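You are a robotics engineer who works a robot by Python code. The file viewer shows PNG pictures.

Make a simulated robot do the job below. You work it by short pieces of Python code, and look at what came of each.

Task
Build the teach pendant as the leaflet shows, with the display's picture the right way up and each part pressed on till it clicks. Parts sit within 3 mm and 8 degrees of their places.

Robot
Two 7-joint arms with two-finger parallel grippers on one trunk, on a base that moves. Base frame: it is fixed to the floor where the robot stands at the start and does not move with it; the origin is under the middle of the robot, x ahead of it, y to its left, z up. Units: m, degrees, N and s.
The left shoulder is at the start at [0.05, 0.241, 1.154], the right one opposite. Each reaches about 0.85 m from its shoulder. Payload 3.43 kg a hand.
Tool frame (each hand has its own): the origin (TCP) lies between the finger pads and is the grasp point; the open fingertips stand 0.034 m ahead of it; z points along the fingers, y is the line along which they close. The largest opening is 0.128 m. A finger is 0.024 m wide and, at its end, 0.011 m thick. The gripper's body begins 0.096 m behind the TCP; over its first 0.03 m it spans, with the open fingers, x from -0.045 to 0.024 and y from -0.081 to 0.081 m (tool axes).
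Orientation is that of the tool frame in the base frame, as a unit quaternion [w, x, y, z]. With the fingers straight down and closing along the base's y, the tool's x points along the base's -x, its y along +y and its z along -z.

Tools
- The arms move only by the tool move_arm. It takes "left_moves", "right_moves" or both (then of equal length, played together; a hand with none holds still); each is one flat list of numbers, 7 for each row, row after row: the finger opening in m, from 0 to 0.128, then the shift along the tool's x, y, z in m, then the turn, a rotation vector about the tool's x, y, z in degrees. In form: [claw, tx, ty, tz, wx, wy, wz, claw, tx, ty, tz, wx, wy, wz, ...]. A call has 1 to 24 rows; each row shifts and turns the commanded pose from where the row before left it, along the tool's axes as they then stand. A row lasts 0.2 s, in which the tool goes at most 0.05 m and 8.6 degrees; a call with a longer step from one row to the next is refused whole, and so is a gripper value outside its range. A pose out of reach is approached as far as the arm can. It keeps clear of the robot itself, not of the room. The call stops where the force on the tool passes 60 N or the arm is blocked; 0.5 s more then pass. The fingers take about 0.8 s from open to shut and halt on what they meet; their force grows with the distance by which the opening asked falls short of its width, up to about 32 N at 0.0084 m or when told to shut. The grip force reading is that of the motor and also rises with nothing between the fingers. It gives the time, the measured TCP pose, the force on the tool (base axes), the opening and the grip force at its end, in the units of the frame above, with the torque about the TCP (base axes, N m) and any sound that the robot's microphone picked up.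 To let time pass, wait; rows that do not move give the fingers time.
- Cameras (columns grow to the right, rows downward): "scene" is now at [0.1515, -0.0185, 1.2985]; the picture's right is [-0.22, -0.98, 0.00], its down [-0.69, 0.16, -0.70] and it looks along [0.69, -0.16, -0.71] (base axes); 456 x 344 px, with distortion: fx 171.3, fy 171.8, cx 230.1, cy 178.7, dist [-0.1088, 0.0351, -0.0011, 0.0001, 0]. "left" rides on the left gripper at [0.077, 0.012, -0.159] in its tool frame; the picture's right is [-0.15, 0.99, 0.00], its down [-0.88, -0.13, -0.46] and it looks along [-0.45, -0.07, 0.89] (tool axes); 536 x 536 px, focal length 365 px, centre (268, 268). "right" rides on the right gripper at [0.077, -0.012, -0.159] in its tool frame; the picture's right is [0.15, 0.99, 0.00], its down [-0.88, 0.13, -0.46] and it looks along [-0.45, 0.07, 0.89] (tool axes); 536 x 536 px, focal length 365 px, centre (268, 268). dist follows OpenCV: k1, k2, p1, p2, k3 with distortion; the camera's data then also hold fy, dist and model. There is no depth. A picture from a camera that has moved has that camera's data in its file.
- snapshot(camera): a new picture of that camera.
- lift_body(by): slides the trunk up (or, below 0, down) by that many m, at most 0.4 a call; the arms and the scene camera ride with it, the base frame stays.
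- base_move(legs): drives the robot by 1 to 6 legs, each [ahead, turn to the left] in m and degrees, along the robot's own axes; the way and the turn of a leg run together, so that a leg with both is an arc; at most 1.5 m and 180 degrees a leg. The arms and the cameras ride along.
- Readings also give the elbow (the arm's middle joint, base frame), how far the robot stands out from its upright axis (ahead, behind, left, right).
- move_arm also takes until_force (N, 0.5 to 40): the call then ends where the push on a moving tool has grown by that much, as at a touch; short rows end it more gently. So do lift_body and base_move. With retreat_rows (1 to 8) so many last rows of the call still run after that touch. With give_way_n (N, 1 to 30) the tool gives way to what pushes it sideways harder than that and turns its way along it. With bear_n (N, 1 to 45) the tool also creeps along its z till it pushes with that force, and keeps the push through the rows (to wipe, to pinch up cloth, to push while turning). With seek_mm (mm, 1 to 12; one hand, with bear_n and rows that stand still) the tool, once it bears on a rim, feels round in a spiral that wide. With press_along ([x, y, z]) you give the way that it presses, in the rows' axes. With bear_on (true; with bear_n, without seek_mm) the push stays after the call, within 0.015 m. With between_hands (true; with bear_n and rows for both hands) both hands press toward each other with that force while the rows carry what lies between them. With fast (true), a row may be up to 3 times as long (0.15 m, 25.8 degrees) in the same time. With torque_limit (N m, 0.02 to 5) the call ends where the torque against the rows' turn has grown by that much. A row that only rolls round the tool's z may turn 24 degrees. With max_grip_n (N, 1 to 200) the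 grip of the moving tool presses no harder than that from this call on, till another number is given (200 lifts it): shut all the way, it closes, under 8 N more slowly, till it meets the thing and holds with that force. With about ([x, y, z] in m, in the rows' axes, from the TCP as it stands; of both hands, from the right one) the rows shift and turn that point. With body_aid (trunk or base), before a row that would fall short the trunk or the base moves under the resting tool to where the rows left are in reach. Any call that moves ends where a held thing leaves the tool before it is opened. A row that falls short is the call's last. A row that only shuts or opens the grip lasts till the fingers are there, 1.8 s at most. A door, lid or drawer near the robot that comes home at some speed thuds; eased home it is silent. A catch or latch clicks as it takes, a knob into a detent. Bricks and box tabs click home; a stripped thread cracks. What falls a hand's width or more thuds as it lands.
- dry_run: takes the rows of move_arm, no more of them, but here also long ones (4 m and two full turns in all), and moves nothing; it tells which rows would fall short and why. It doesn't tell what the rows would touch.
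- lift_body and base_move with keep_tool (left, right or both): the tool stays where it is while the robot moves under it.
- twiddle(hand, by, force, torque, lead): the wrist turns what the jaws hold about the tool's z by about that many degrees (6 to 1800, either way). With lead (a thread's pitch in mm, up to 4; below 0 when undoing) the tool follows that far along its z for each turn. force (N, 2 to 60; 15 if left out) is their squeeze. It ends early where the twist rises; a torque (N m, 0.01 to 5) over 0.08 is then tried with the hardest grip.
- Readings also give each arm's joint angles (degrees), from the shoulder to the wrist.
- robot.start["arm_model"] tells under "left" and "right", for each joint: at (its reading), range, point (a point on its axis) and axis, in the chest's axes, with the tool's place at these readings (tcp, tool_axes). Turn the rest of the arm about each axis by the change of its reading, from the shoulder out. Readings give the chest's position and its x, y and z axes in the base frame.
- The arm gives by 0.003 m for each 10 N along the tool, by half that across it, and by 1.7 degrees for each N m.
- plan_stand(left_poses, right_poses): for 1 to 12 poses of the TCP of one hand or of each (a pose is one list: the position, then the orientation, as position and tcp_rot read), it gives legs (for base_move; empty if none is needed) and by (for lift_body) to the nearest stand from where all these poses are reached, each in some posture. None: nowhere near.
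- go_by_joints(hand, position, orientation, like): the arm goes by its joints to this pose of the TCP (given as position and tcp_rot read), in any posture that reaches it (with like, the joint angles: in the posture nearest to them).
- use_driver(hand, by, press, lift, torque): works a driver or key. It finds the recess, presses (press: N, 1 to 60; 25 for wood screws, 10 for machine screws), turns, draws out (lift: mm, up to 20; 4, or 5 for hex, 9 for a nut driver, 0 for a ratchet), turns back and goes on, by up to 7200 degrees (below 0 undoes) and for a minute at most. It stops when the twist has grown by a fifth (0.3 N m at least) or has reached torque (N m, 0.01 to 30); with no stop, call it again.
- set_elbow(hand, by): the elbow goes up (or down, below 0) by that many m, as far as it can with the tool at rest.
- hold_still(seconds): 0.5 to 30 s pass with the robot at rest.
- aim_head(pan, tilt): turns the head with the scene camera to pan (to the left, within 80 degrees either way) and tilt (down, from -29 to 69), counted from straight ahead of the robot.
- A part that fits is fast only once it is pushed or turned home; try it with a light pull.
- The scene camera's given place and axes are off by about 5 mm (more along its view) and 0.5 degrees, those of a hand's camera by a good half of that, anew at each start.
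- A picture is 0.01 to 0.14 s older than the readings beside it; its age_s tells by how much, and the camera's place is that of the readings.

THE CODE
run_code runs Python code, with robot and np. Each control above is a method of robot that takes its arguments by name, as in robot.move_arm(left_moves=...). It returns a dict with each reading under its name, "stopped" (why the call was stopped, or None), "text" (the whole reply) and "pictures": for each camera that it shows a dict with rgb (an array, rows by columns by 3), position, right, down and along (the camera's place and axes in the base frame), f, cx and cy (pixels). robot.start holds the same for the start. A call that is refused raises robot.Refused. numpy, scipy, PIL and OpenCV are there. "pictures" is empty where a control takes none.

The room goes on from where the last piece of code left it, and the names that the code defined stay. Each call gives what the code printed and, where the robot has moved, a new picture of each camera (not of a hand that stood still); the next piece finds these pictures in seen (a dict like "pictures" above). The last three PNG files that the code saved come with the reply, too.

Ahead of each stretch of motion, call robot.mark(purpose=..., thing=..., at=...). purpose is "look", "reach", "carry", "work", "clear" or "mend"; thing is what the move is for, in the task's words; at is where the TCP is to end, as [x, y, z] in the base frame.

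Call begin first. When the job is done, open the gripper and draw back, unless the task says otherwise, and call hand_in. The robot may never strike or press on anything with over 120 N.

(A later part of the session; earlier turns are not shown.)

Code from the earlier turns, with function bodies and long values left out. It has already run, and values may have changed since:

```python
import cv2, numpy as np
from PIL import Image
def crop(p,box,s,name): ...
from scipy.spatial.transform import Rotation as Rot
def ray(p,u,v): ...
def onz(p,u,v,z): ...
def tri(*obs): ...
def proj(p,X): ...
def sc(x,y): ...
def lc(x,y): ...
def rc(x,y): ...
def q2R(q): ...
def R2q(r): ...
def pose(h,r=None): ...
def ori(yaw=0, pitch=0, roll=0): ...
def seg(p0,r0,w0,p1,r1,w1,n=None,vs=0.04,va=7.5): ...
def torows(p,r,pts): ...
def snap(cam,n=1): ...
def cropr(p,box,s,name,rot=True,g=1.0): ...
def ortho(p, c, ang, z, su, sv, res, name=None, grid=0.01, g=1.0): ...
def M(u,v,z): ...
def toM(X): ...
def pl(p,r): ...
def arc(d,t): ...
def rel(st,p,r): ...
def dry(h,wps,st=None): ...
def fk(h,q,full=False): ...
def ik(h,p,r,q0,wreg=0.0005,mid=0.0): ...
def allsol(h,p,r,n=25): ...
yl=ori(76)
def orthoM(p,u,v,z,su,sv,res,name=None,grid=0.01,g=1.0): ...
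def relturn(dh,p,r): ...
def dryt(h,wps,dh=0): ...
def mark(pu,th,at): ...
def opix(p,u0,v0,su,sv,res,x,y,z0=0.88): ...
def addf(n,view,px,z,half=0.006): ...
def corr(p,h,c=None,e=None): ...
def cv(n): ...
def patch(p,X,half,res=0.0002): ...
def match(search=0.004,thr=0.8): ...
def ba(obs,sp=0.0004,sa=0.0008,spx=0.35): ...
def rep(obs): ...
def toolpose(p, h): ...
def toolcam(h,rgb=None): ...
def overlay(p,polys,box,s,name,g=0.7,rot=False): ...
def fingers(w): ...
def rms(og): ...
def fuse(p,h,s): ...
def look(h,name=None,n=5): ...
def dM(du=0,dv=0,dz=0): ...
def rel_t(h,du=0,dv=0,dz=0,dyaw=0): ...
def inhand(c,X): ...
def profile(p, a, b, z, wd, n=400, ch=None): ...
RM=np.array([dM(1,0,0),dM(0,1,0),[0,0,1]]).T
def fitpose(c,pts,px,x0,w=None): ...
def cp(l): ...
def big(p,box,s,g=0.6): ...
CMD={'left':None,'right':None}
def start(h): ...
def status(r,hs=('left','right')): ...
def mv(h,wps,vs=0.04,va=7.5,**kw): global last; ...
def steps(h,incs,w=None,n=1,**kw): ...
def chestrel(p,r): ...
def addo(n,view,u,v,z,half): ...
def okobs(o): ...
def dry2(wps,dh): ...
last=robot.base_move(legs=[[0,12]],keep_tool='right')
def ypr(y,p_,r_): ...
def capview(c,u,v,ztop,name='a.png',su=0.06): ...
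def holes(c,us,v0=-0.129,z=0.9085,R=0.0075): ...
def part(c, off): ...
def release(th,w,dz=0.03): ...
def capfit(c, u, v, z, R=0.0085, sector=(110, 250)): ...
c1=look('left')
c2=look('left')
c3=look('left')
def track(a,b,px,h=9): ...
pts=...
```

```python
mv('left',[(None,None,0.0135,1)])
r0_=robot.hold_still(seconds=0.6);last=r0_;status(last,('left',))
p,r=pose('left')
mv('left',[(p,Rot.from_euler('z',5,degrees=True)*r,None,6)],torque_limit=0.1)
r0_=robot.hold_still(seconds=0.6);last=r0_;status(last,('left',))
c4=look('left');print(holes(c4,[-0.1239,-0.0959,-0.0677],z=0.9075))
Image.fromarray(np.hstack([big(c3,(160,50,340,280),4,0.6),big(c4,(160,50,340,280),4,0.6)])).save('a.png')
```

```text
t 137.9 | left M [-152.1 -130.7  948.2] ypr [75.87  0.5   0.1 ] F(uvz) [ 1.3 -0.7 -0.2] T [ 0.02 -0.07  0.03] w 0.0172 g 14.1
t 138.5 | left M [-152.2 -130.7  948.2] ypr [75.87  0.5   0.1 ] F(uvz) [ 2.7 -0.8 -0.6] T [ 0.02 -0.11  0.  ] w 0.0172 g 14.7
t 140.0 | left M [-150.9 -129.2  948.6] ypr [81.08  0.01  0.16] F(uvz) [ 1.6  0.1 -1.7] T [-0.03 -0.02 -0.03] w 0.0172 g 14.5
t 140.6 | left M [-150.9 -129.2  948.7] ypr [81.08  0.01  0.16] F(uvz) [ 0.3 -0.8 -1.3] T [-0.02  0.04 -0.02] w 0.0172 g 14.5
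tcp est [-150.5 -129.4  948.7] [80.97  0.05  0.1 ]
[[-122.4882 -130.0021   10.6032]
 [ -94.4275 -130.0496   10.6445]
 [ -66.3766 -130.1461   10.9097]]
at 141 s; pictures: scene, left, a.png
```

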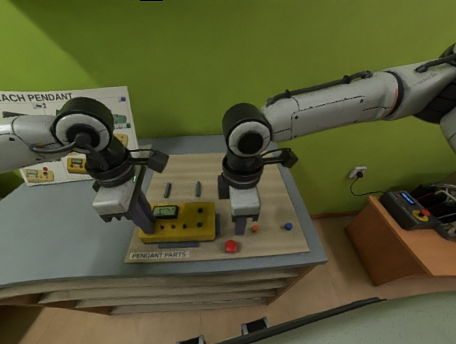

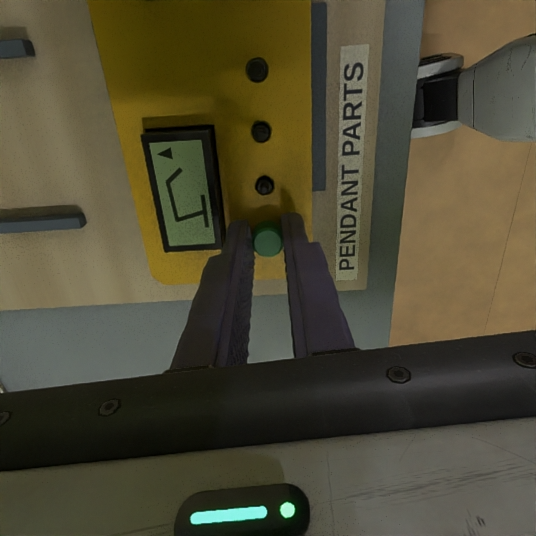

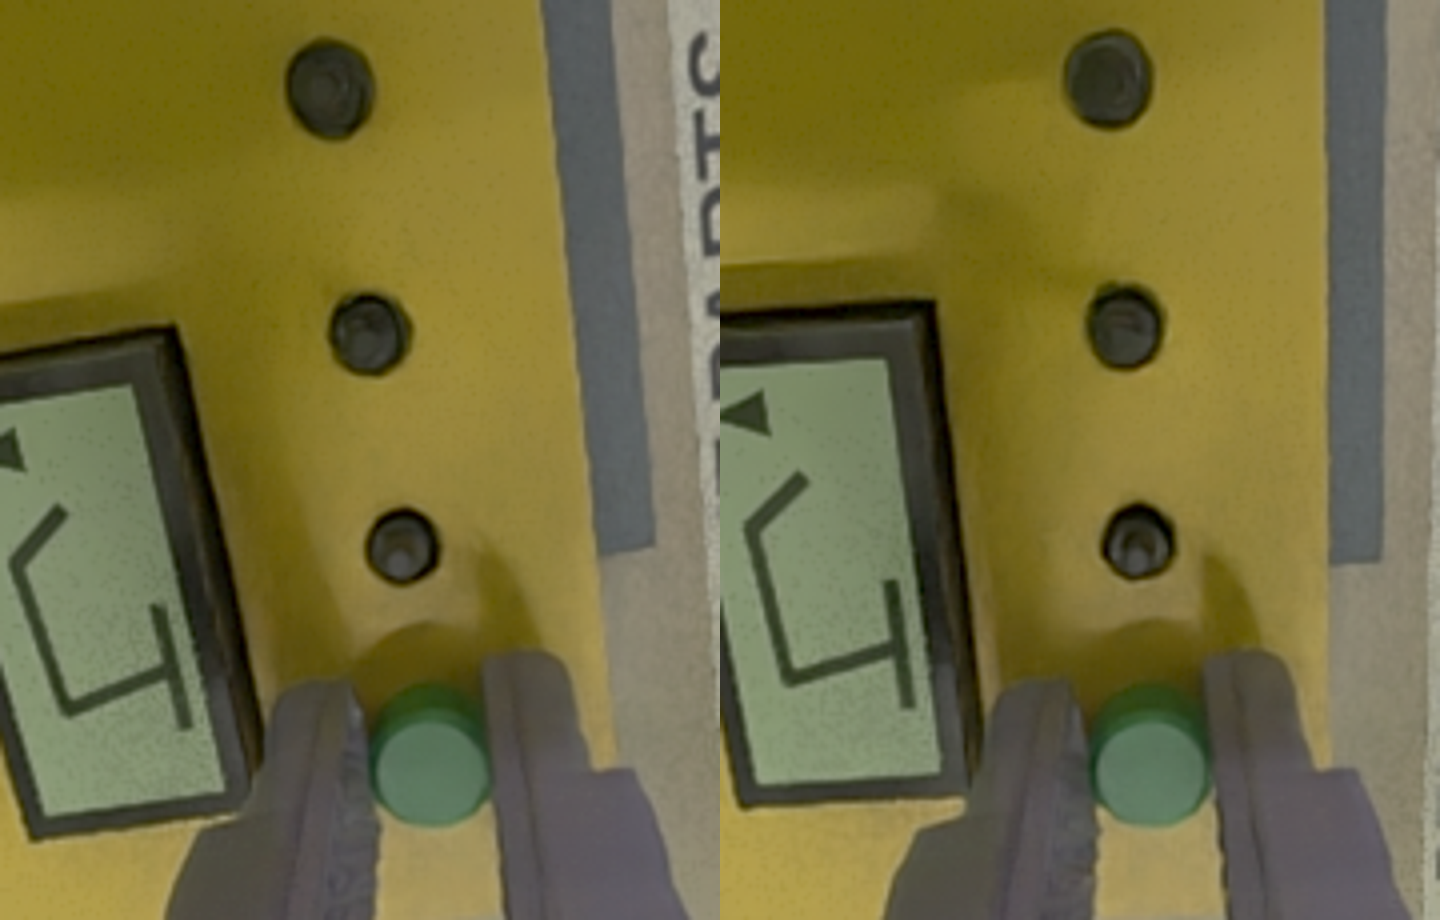

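```python
p,r=pose('left')
mv('left',[(p+dM(-0.0005,0,0.004),Rot.from_euler('z',-10,degrees=True)*r,None,8)],until_force=4)
c5=look('left');print(holes(c5,[-0.1239,-0.0959,-0.0677],z=0.9075))
ims=[orthoM(x,-0.115,-0.108,0.917,0.065,0.04,0.0001,None,0.005,0.7) for x in(c4,c5)]
Image.fromarray(np.vstack(ims)).save('a.png')
```

```text
t 143.1 | left M [-151.  -128.5  951.6] ypr [71.61  0.41  0.02] F(uvz) [ 1.2 -0.6 -0.7] T [-0.04  0.   -0.03] w 0.0172 g 13.3
   >> stopped in row 8 (left hand): the force on the tool changed by as much as was asked; the commanded pose now lies on the row's line, as far along as the tool got
tcp est [-151.  -128.2  951.1] [71.64  0.4  -0.05]
[[-123.3387 -129.0956   10.6595]
 [ -95.1546 -128.9888   10.9027]
 [ -66.9444 -129.2689   11.0834]]
at 143 s; pictures: scene, left, a.png
```

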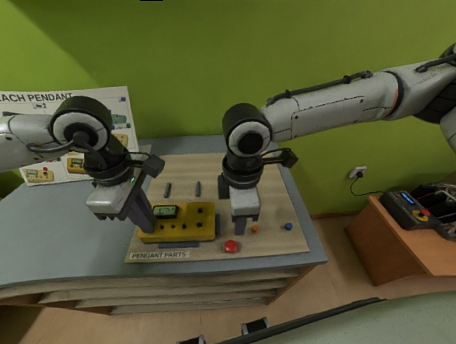

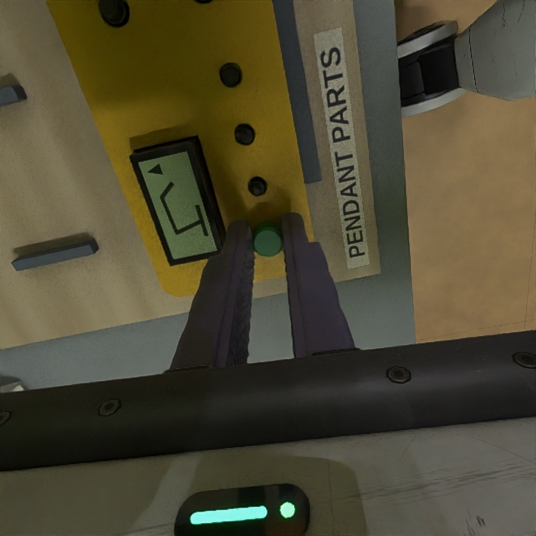

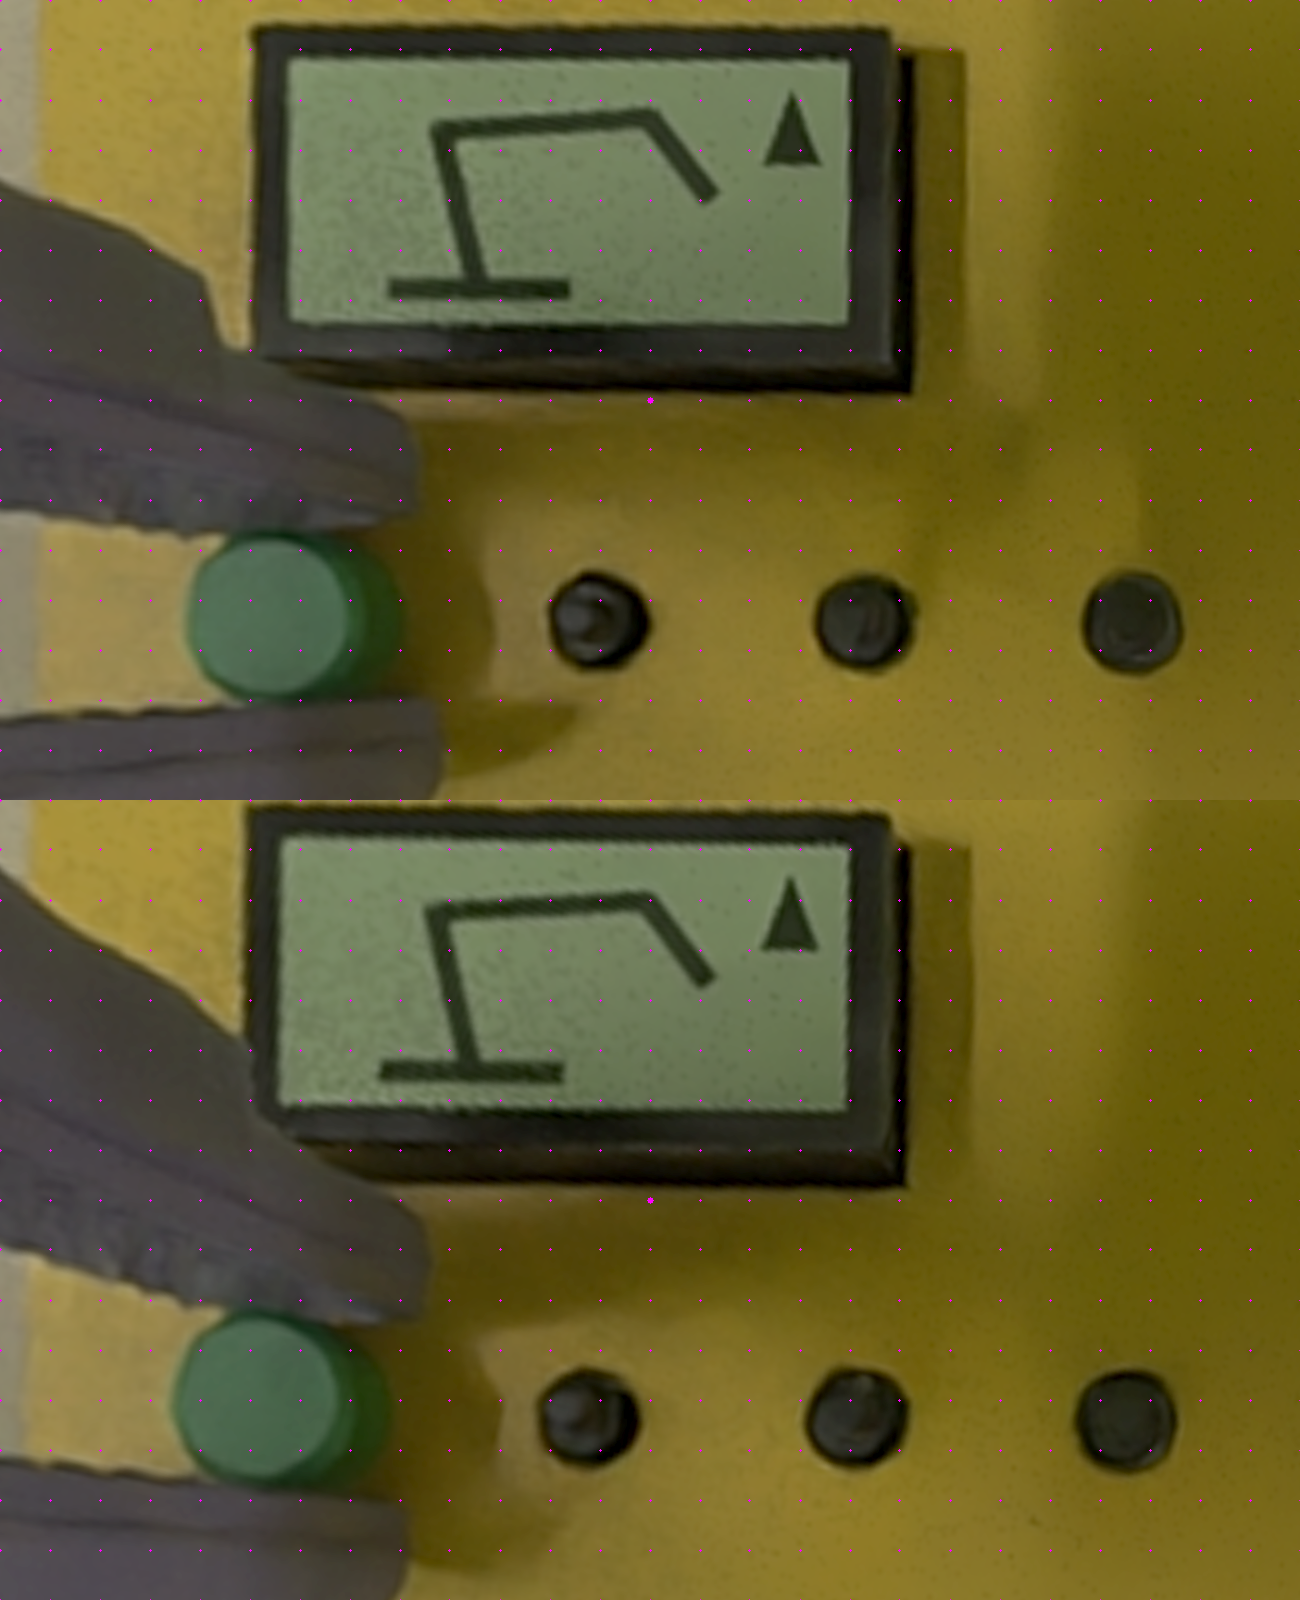

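```python
rt=ypr(76,-33,0)
tipoff=rt.apply([0.011,0,0.0355]);print(tipoff@RM)
hold=M(-0.050,-0.106,0.9075)-tipoff
wps=[(M(0.06,-0.128,0.965),ypr(76,-7,0)),(M(0.03,-0.118,0.98),ypr(76,-20,0)),(hold+dM(0.015,0,0.03),rt),(hold+dM(0,0,0.01),rt),(hold+dM(0,0,-0.01),rt)]
print(toM(hold));print(dry('right',wps))
```

```text
[-0.0101 -0.     -0.0358]
[-0.0399 -0.106   0.9433]
every row is in reach
at 143 s; pictures: scene
```

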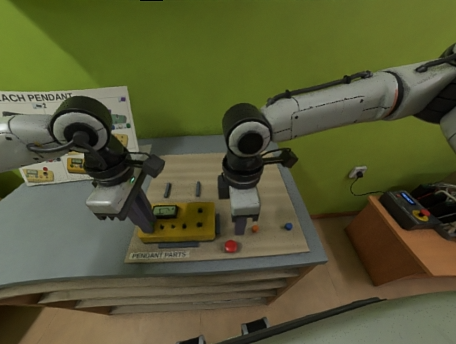

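```python
mark('mend','hold the pendant down',hold)
mv('right',[(wps[0][0],wps[0][1],0.0,2),(wps[1][0],wps[1][1],0.0,2),(wps[2][0],wps[2][1],0.0,3),(wps[3][0],rt,0.0,2)])
assert last['right_width']<0.003
c=look('right')
orthoM(c,-0.06,-0.106,0.9085,0.08,0.06,0.00015,'a.png',0.01,0.7);
```

```text
t 145.2 | right M [ -37.8 -106.2  952.9] ypr [ 76.17 -32.83   0.1 ] F(uvz) [-0.   0.2 -0.1] T [-0.01  0.01  0.  ] w 0.0002 g 25.3
tcp est [ -38.1 -107.3  953. ] [ 76.23 -32.85   0.06]
at 145 s; pictures: scene, right, a.png
```

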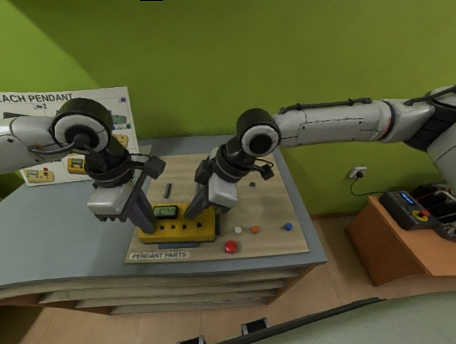

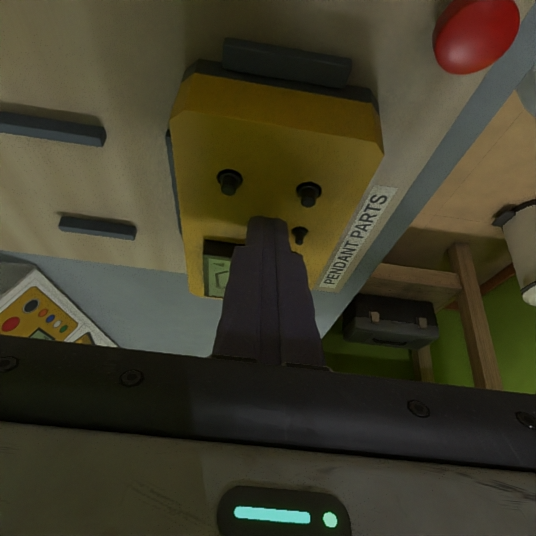

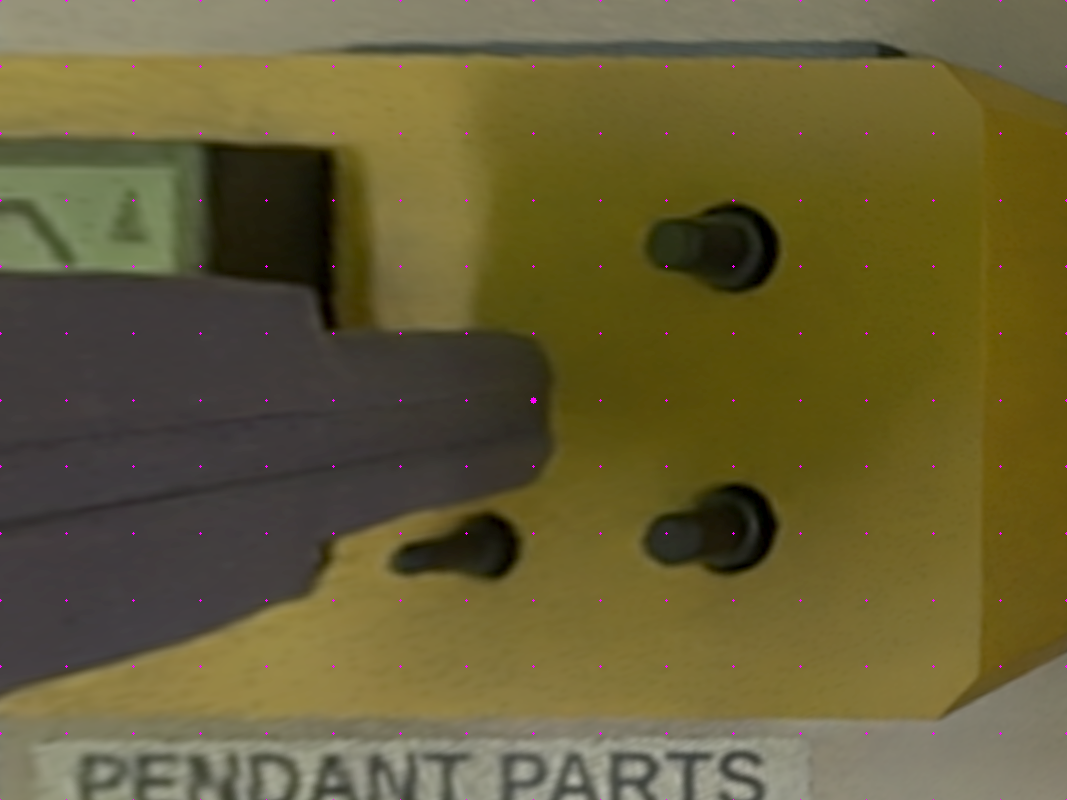

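```python
steps('right',[(-6,1,-5,1),(0,0,-9,4)],until_force=4)
steps('right',[(0,0,-10,4)])
assert 12<last['right_ft_force'][2]<45
mark('mend','green cap',M(-0.151,-0.129,0.965))
p,r=pose('left')
mv('left',[(p+dM(0,0,0.007),ypr(74,0.0,0),None,5)],until_force=10);status(last,('right',))
c6=look('left')
orthoM(c6,-0.115,-0.108,0.917,0.065,0.04,0.0001,'a.png',0.005,0.7);
```

```text
t 146.8 | right M [ -43.8 -106.5  944.4] ypr [ 76.17 -32.83   0.1 ] F(uvz) [-0.2 -0.4  1. ] T [ 0.02 -0.03  0.01] w 0.0002 g 25.1
   >> stopped in row 5 (right hand): the force on the tool changed by as much as was asked; the commanded pose now lies on the row's line, as far along as the tool got
t 147.8 | right M [ -43.6 -106.6  944. ] ypr [ 76.26 -33.47  -0.28] F(uvz) [ 6.5 -2.2 19.6] T [-0.08 -0.05  0.04] w 0.0002 g 25.3
t 149.7 | left M [-150.5 -129.8  956.3] ypr [73.58  0.16 -0.02] F(uvz) [-0.6  0.7 -0.2] T [-0.   -0.04  0.02] w 0.0172 g 13.8
   >> heard: pop
t 149.7 | right M [ -43.7 -106.4  943.9] ypr [ 76.26 -33.47  -0.28] F(uvz) [ 6.4 -2.3 18.4] T [-0.06 -0.04  0.06] w 0.0002 g 25.3
   >> heard: pop
tcp est [-150.5 -129.4  955.9] [73.69  0.25 -0.04]
at 150 s; pictures: scene, right, left, a.png
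```

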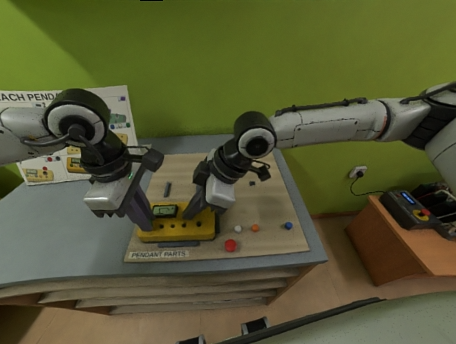

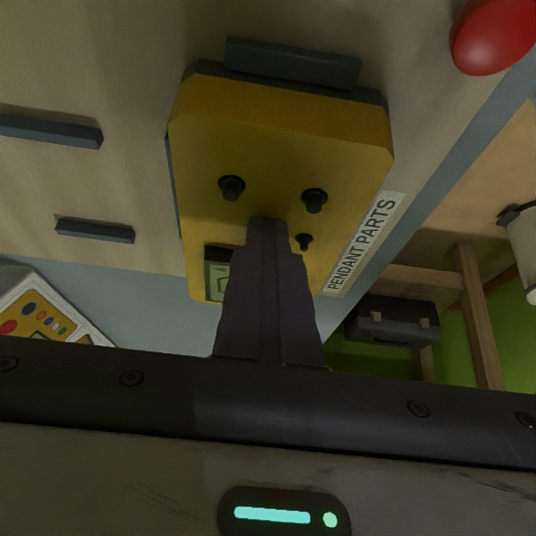

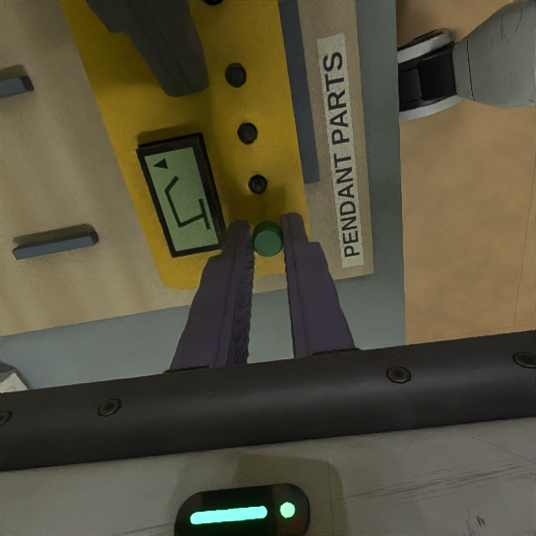

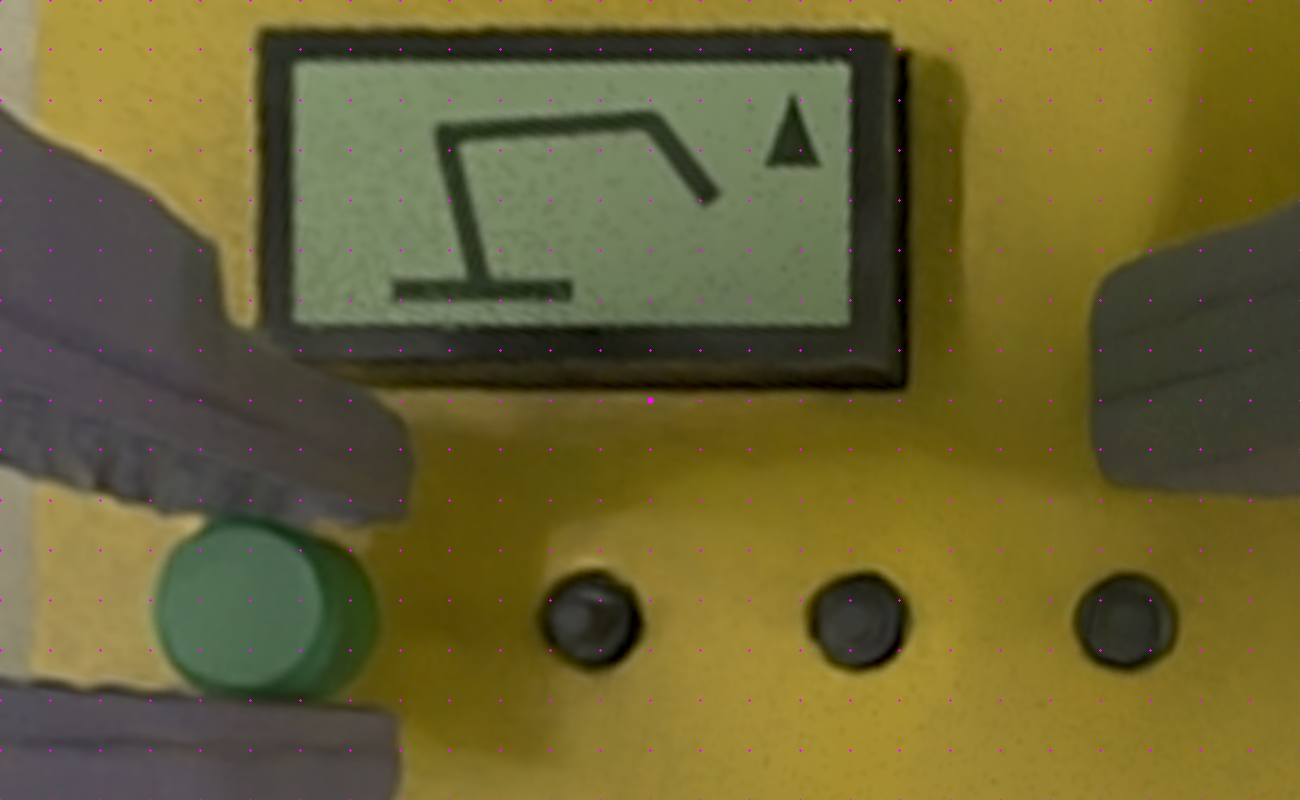

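```python
p,r=pose('left')
mv('left',[(p+dM(0,0,0.005),ypr(76,0.0,0),None,1),(p+dM(0,0,0.001),ypr(76,0.0,0),None,2)])
c=look('left');H=holes(c,[-0.1229,-0.0949,-0.0667],z=0.9075);print(H)
h2=np.array([H[:2,0].mean()-14.0,H[:2,1].mean()]);err=h2+[-27.7,0.9]-toM(c['tcp'])[:2]*1000;print('err',err)
```

```text
t 150.8 | left M [-151.2 -128.3  958.8] ypr [76.03  0.23 -0.11] F(uvz) [-0.6  0.4 -0.6] T [ 0.   -0.01  0.01] w 0.0172 g 14.0
tcp est [-150.9 -128.3  958.5] [76.12  0.2  -0.09]
[[-124.1114 -128.3289   11.2085]
 [ -95.5085 -128.5225   10.6535]
 [ -67.3593 -128.682    10.803 ]]
err [-0.581   0.7722]
at 151 s; pictures: scene
```

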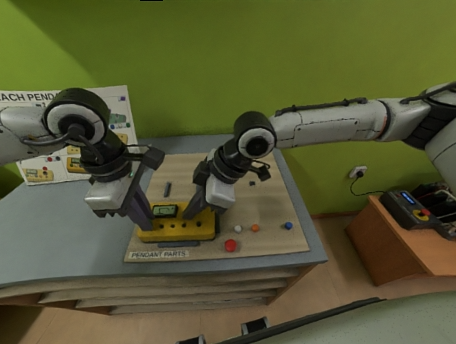

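```python
mark('work','green cap',M(-0.151,-0.128,0.947))
steps('left',[(-0.3,0.5,-1.5,1),(0,0,-14,7)],until_force=9)
c7=look('left');print(holes(c7,[-0.1229,-0.0949,-0.0667],z=0.9075))
orthoM(c7,-0.115,-0.108,0.917,0.065,0.04,0.0001,'a.png',0.005,0.7);
```

```text
t 153.0 | left M [-151.8 -127.8  948.3] ypr [76.19  0.18  0.14] F(uvz) [ 2.2 -2.1 -0.2] T [-0.03 -0.05  0.01] w 0.0172 g 14.2
   >> heard: snap
   >> stopped in row 8 (left hand): the force on the tool changed by as much as was asked; the commanded pose now lies on the row's line, as far along as the tool got
tcp est [-152.  -127.7  948.8] [76.19  0.29  0.23]
[[-124.2217 -128.6637   10.9045]
 [ -95.9322 -128.8382   10.7788]
 [ -67.7178 -128.9015   10.826 ]]
at 153 s; pictures: scene, left, a.png
```

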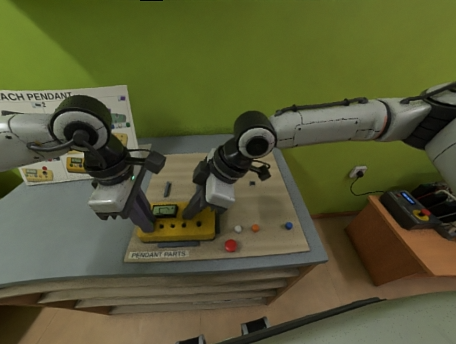

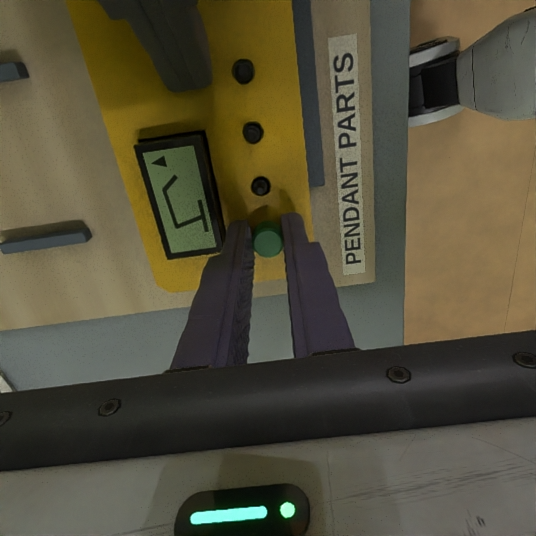

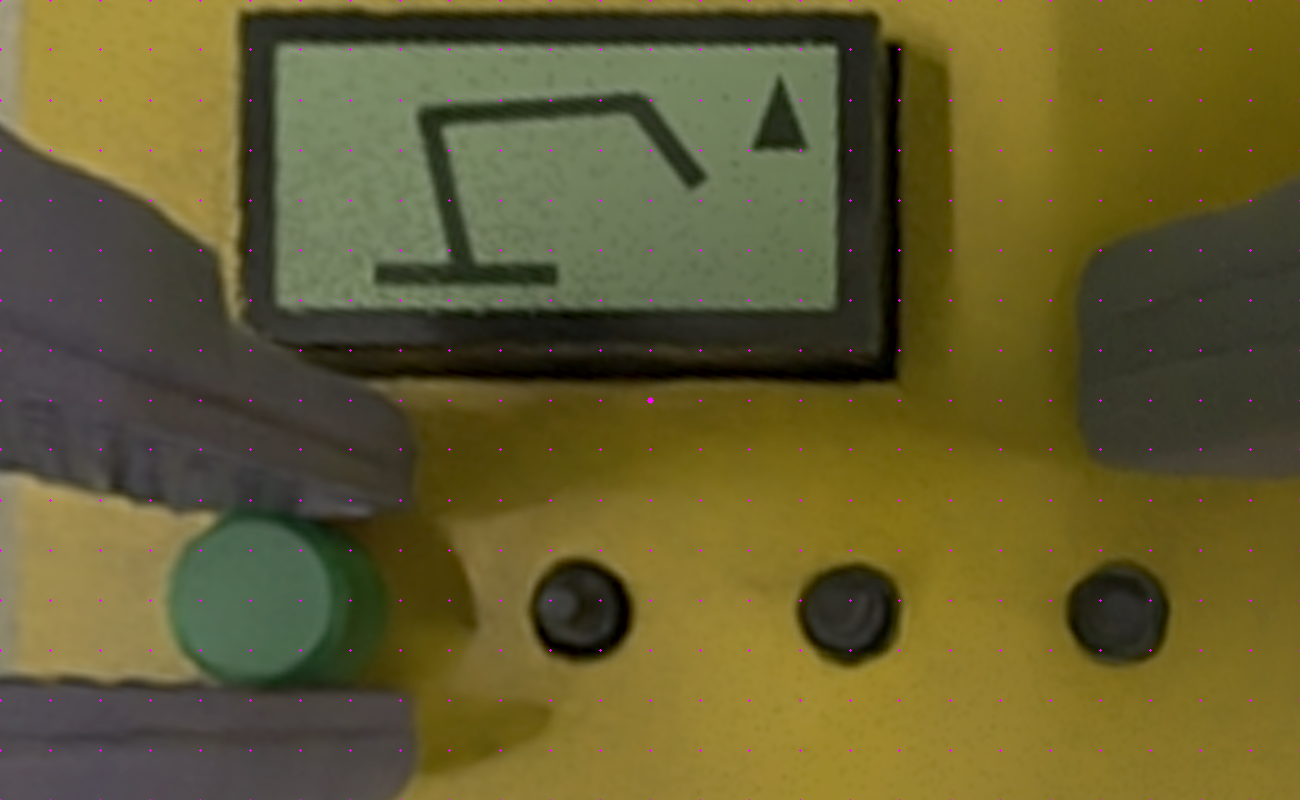

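```python
mark('clear','green cap',M(-0.151,-0.129,0.965))
p,r=pose('left')
mv('left',[(p+dM(0.0003,-0.0005,0),r,0.021,1),(None,None,0.021,2)])
p,r=pose('left')
mv('left',[(p+dM(0,-0.0005,0.018),r,0.021,2)])
print(dry('left',[(M(-0.124,-0.0875,0.966),yl),(M(-0.124,-0.0875,0.9455),yl)]))
Sx=snap('scene',8);cropr(Sx,(70,90,300,270),6,'a.png',rot=False,g=0.7)
```

```text
t 154.5 | left M [-151.6 -128.8  949.1] ypr [76.19  0.18  0.14] F(uvz) [-0.   0.2  0.6] T [-0.    0.02 -0.03] w 0.0215 g 0.0
   >> heard: snap
t 155.3 | left M [-151.4 -129.7  969.1] ypr [76.19  0.43  0.19] F(uvz) [0.5 0.8 0.4] T [0.02 0.01 0.04] w 0.0215 g 0.0
every row is in reach
at 155 s; pictures: scene, left, a.png
```

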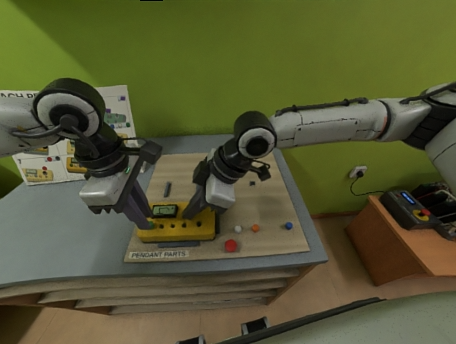

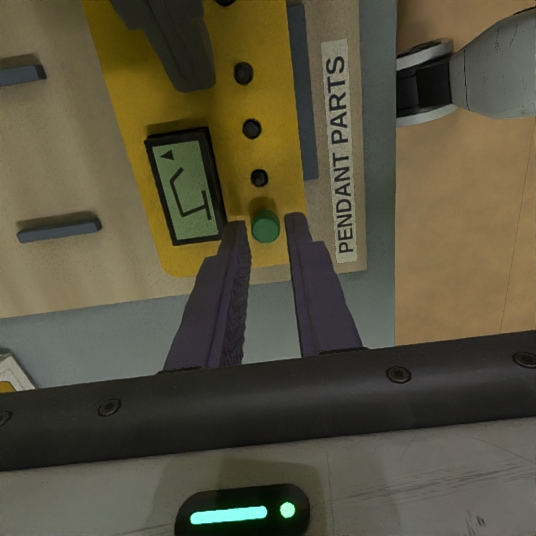

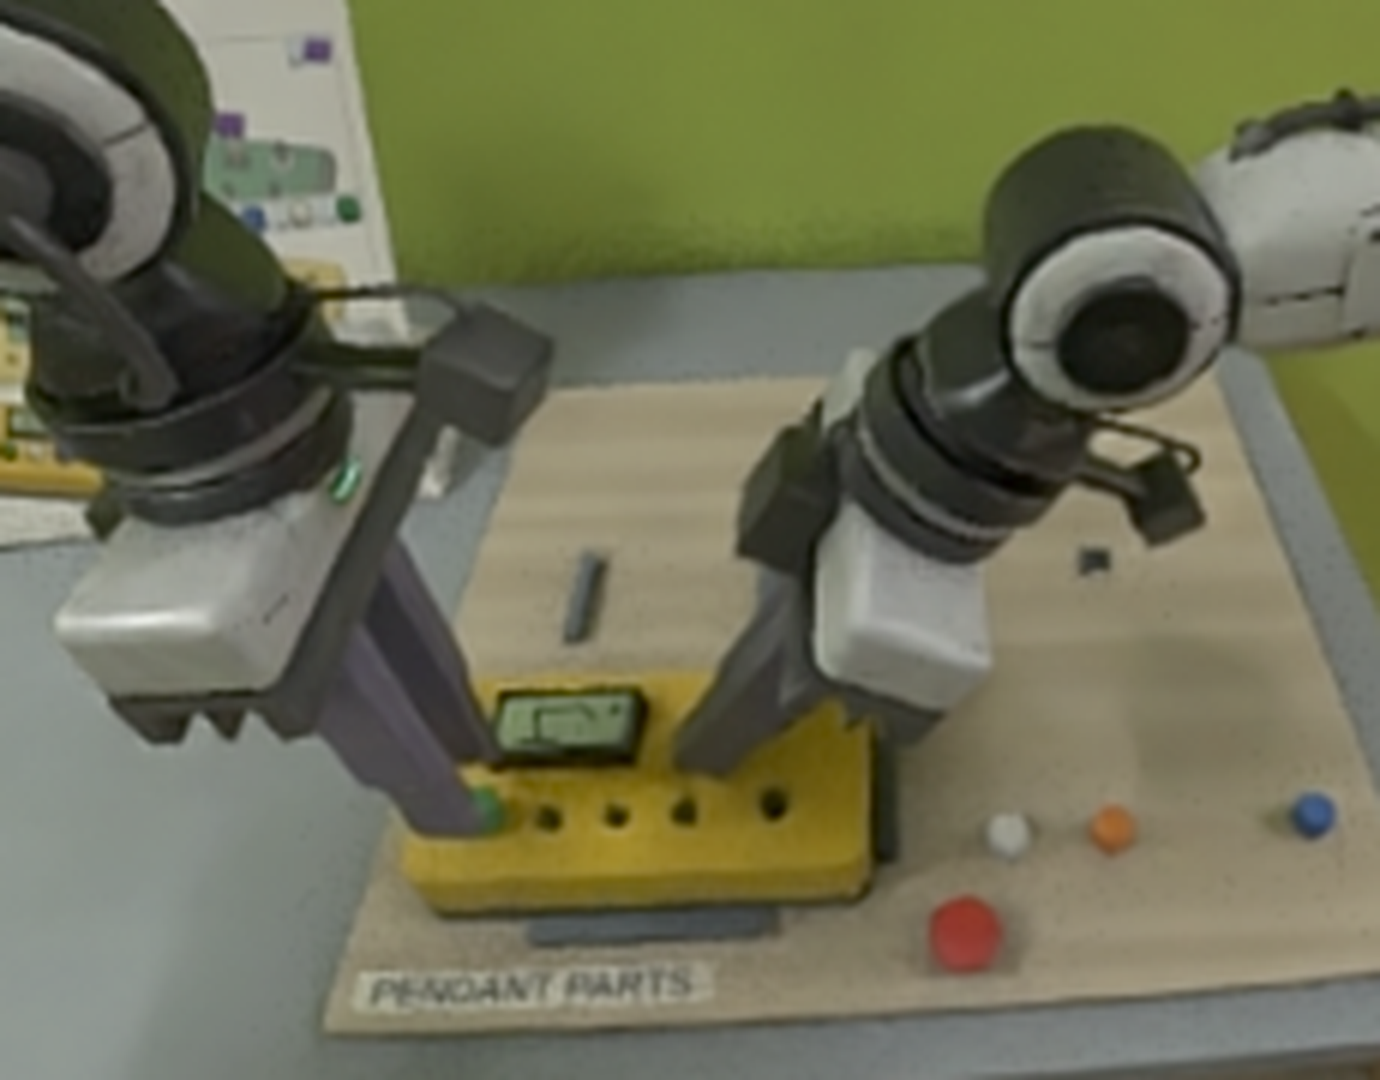

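```python
mark('mend','display',M(-0.124,-0.0875,0.946))
mv('left',[(M(-0.135,-0.105,0.971),yl,0.046,2),(M(-0.1238,-0.087,0.962),yl,0.046,2)])
c=look('left')
orthoM(c,-0.115,-0.1,0.9165,0.065,0.045,0.0001,'a.png',0.005,0.7);
```

```text
t 156.5 | left M [-122.9  -85.6  959.7] ypr [76.19 -0.14  0.18] F(uvz) [ 0.5 -0.5  0.4] T [-0.02  0.    0.01] w 0.0462 g 0.1
tcp est [-122.7  -85.8  959.5] [76.16 -0.18  0.2 ]
at 157 s; pictures: scene, left, a.png
```

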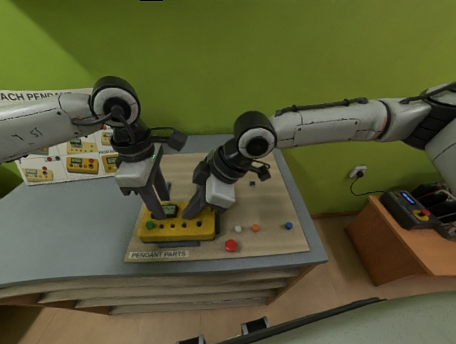

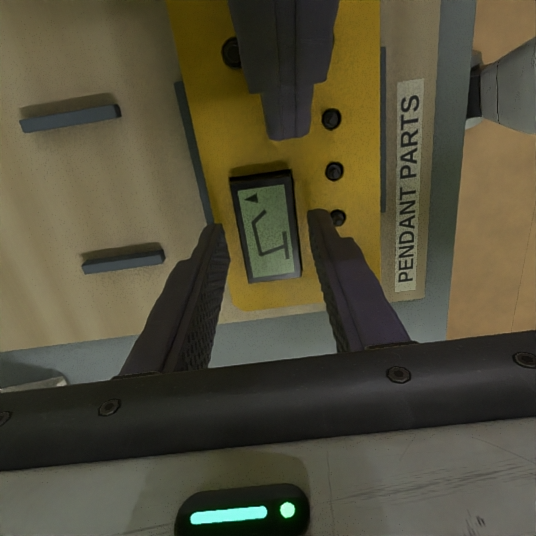

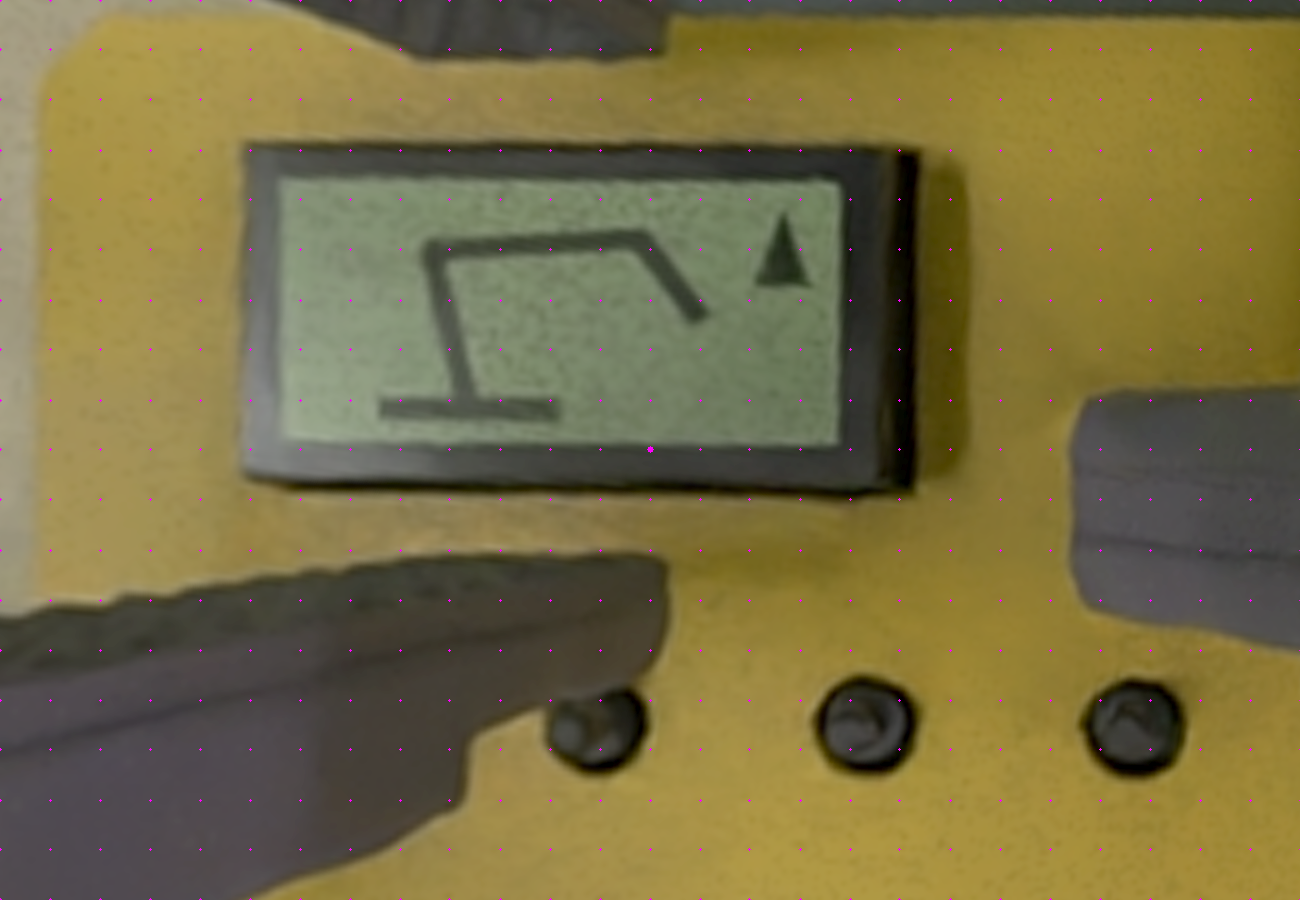

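```python
p,r=rel_t('left',-0.0005,-0.0001,-0.0132,-0.5)
mv('left',[(p,r,None,4)],until_force=3)
assert last['stopped'] is None
mv('left',[(None,None,0.029,1)])
d1=look('left');e1=snap('right',6)
steps('left',[(-0.5,0,3,4)],until_force=3)
d2=look('left');e2=snap('right',6)
Image.fromarray(np.vstack([np.hstack([big(d1,(200,90,380,310),4,0.6),big(d2,(200,90,380,310),4,0.6)]),np.hstack([big(e1,(180,160,360,310),4,0.55),big(e2,(180,160,360,310),4,0.55)])])).save('a.png')
print(track(e1,e2,[(302,246),(231,190),(314,203),(215,272)],4)-[(302,246),(231,190),(314,203),(215,272)])
```

```text
t 157.7 | left M [-124.2  -86.7  945.8] ypr [75.62 -0.32  0.04] F(uvz) [ 0.4 -0.  -0.5] T [ 0.01  0.01 -0.02] w 0.0462 g 0.1
t 158.5 | left M [-124.1  -87.   945.8] ypr [75.62 -0.32  0.04] F(uvz) [1.2 0.5 0.2] T [-0.03  0.    0.04] w 0.0332 g 15.9
tcp est [-124.5  -86.9  945.3] [75.63 -0.25  0.07]
t 159.9 | left M [-124.3  -86.7  947.5] ypr [75.62 -0.25 -0.05] F(uvz) [-0.2 -0.   0.3] T [ 0.05  0.04 -0.01] w 0.0332 g 16.2
   >> stopped in row 4 (left hand): the force on the tool changed by as much as was asked; the commanded pose now lies on the row's line, as far along as the tool got
tcp est [-124.7  -86.9  947.5] [75.68 -0.24  0.03]
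[[0.4822 1.4719]
 [1.4227 1.8069]
 [0.1628 1.703 ]
 [1.9908 1.9621]]
at 160 s; pictures: scene, left, a.png
```

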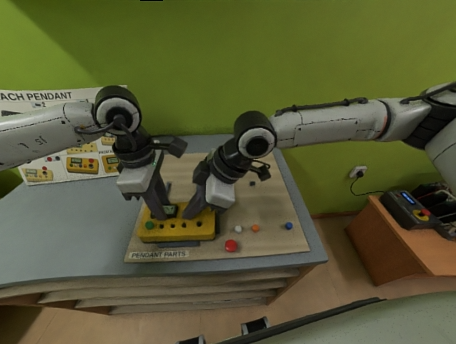

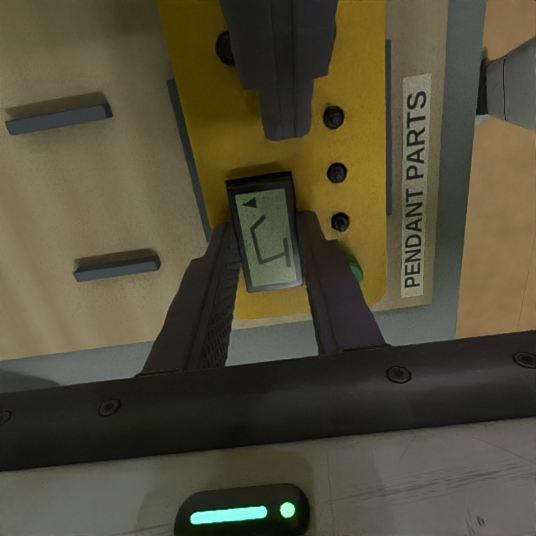

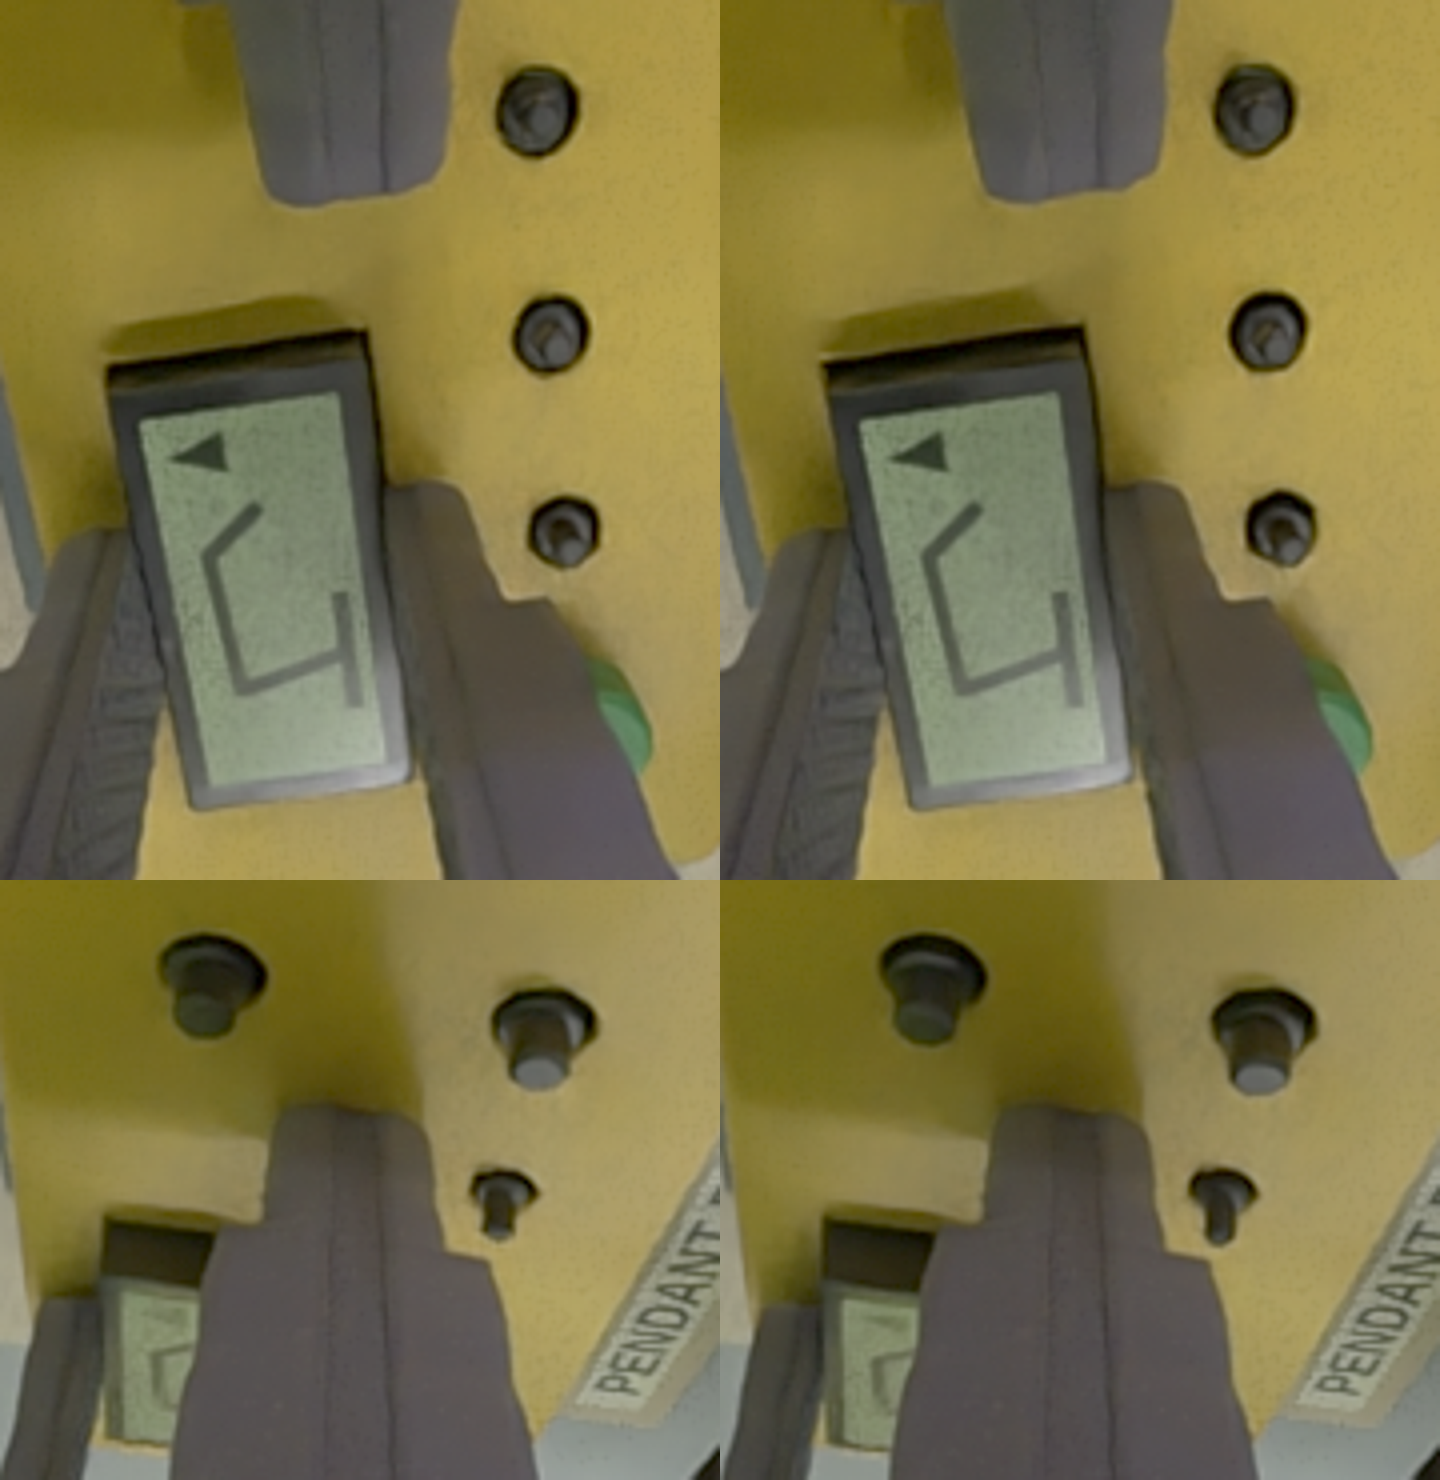

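```python
steps('left',[(0,0,-7,5)],until_force=6)
mark('clear','display',M(-0.124,-0.087,0.97))
mv('left',[(None,None,0.044,1)]);CMD['left']=None
assert last['left_width']>0.04
p,r=pose('left')
mv('left',[(p+dM(0,0,0.03),r,0.044,2),(M(-0.15,-0.10,1.0),yl,0.06,1),(M(-0.32,-0.17,1.05),ori(70),0.128,5)])
print(toM(CMD['right'][0]))
mark('clear','pendant',M(-0.035,-0.106,0.965))
steps('right',[(0,0,10,1),(6,0,18,1)])
```

```text
t 161.4 | left M [-125.4  -86.5  945.4] ypr [75.62 -0.16  0.02] F(uvz) [-0.4 -0.5 -0.8] T [ 0.02 -0.    0.01] w 0.0332 g 15.3
   >> stopped in row 5 (left hand): the force on the tool changed by as much as was asked; the commanded pose now lies on the row's line, as far along as the tool got
t 162.2 | left M [-125.5  -86.5  945.4] ypr [75.62 -0.16  0.02] F(uvz) [0.3 0.2 0.5] T [-0.01  0.04 -0.04] w 0.0444 g 0.1
t 164.4 | left M [-320.  -169.1 1051.4] ypr [69.8   0.13 -0.19] F(uvz) [0.4 0.6 0.9] T [ 0.   -0.01 -0.01] w 0.1278 g 0.1
[-0.0438 -0.1065  0.9344]
t 165.2 | right M [ -39.7 -106.6  972.1] ypr [ 76.59 -33.23  -0.49] F(uvz) [-1.   0.   0.7] T [ 0.02 -0.01 -0.03] w 0.0002 g 25.1
at 165 s; pictures: scene, right, left
```

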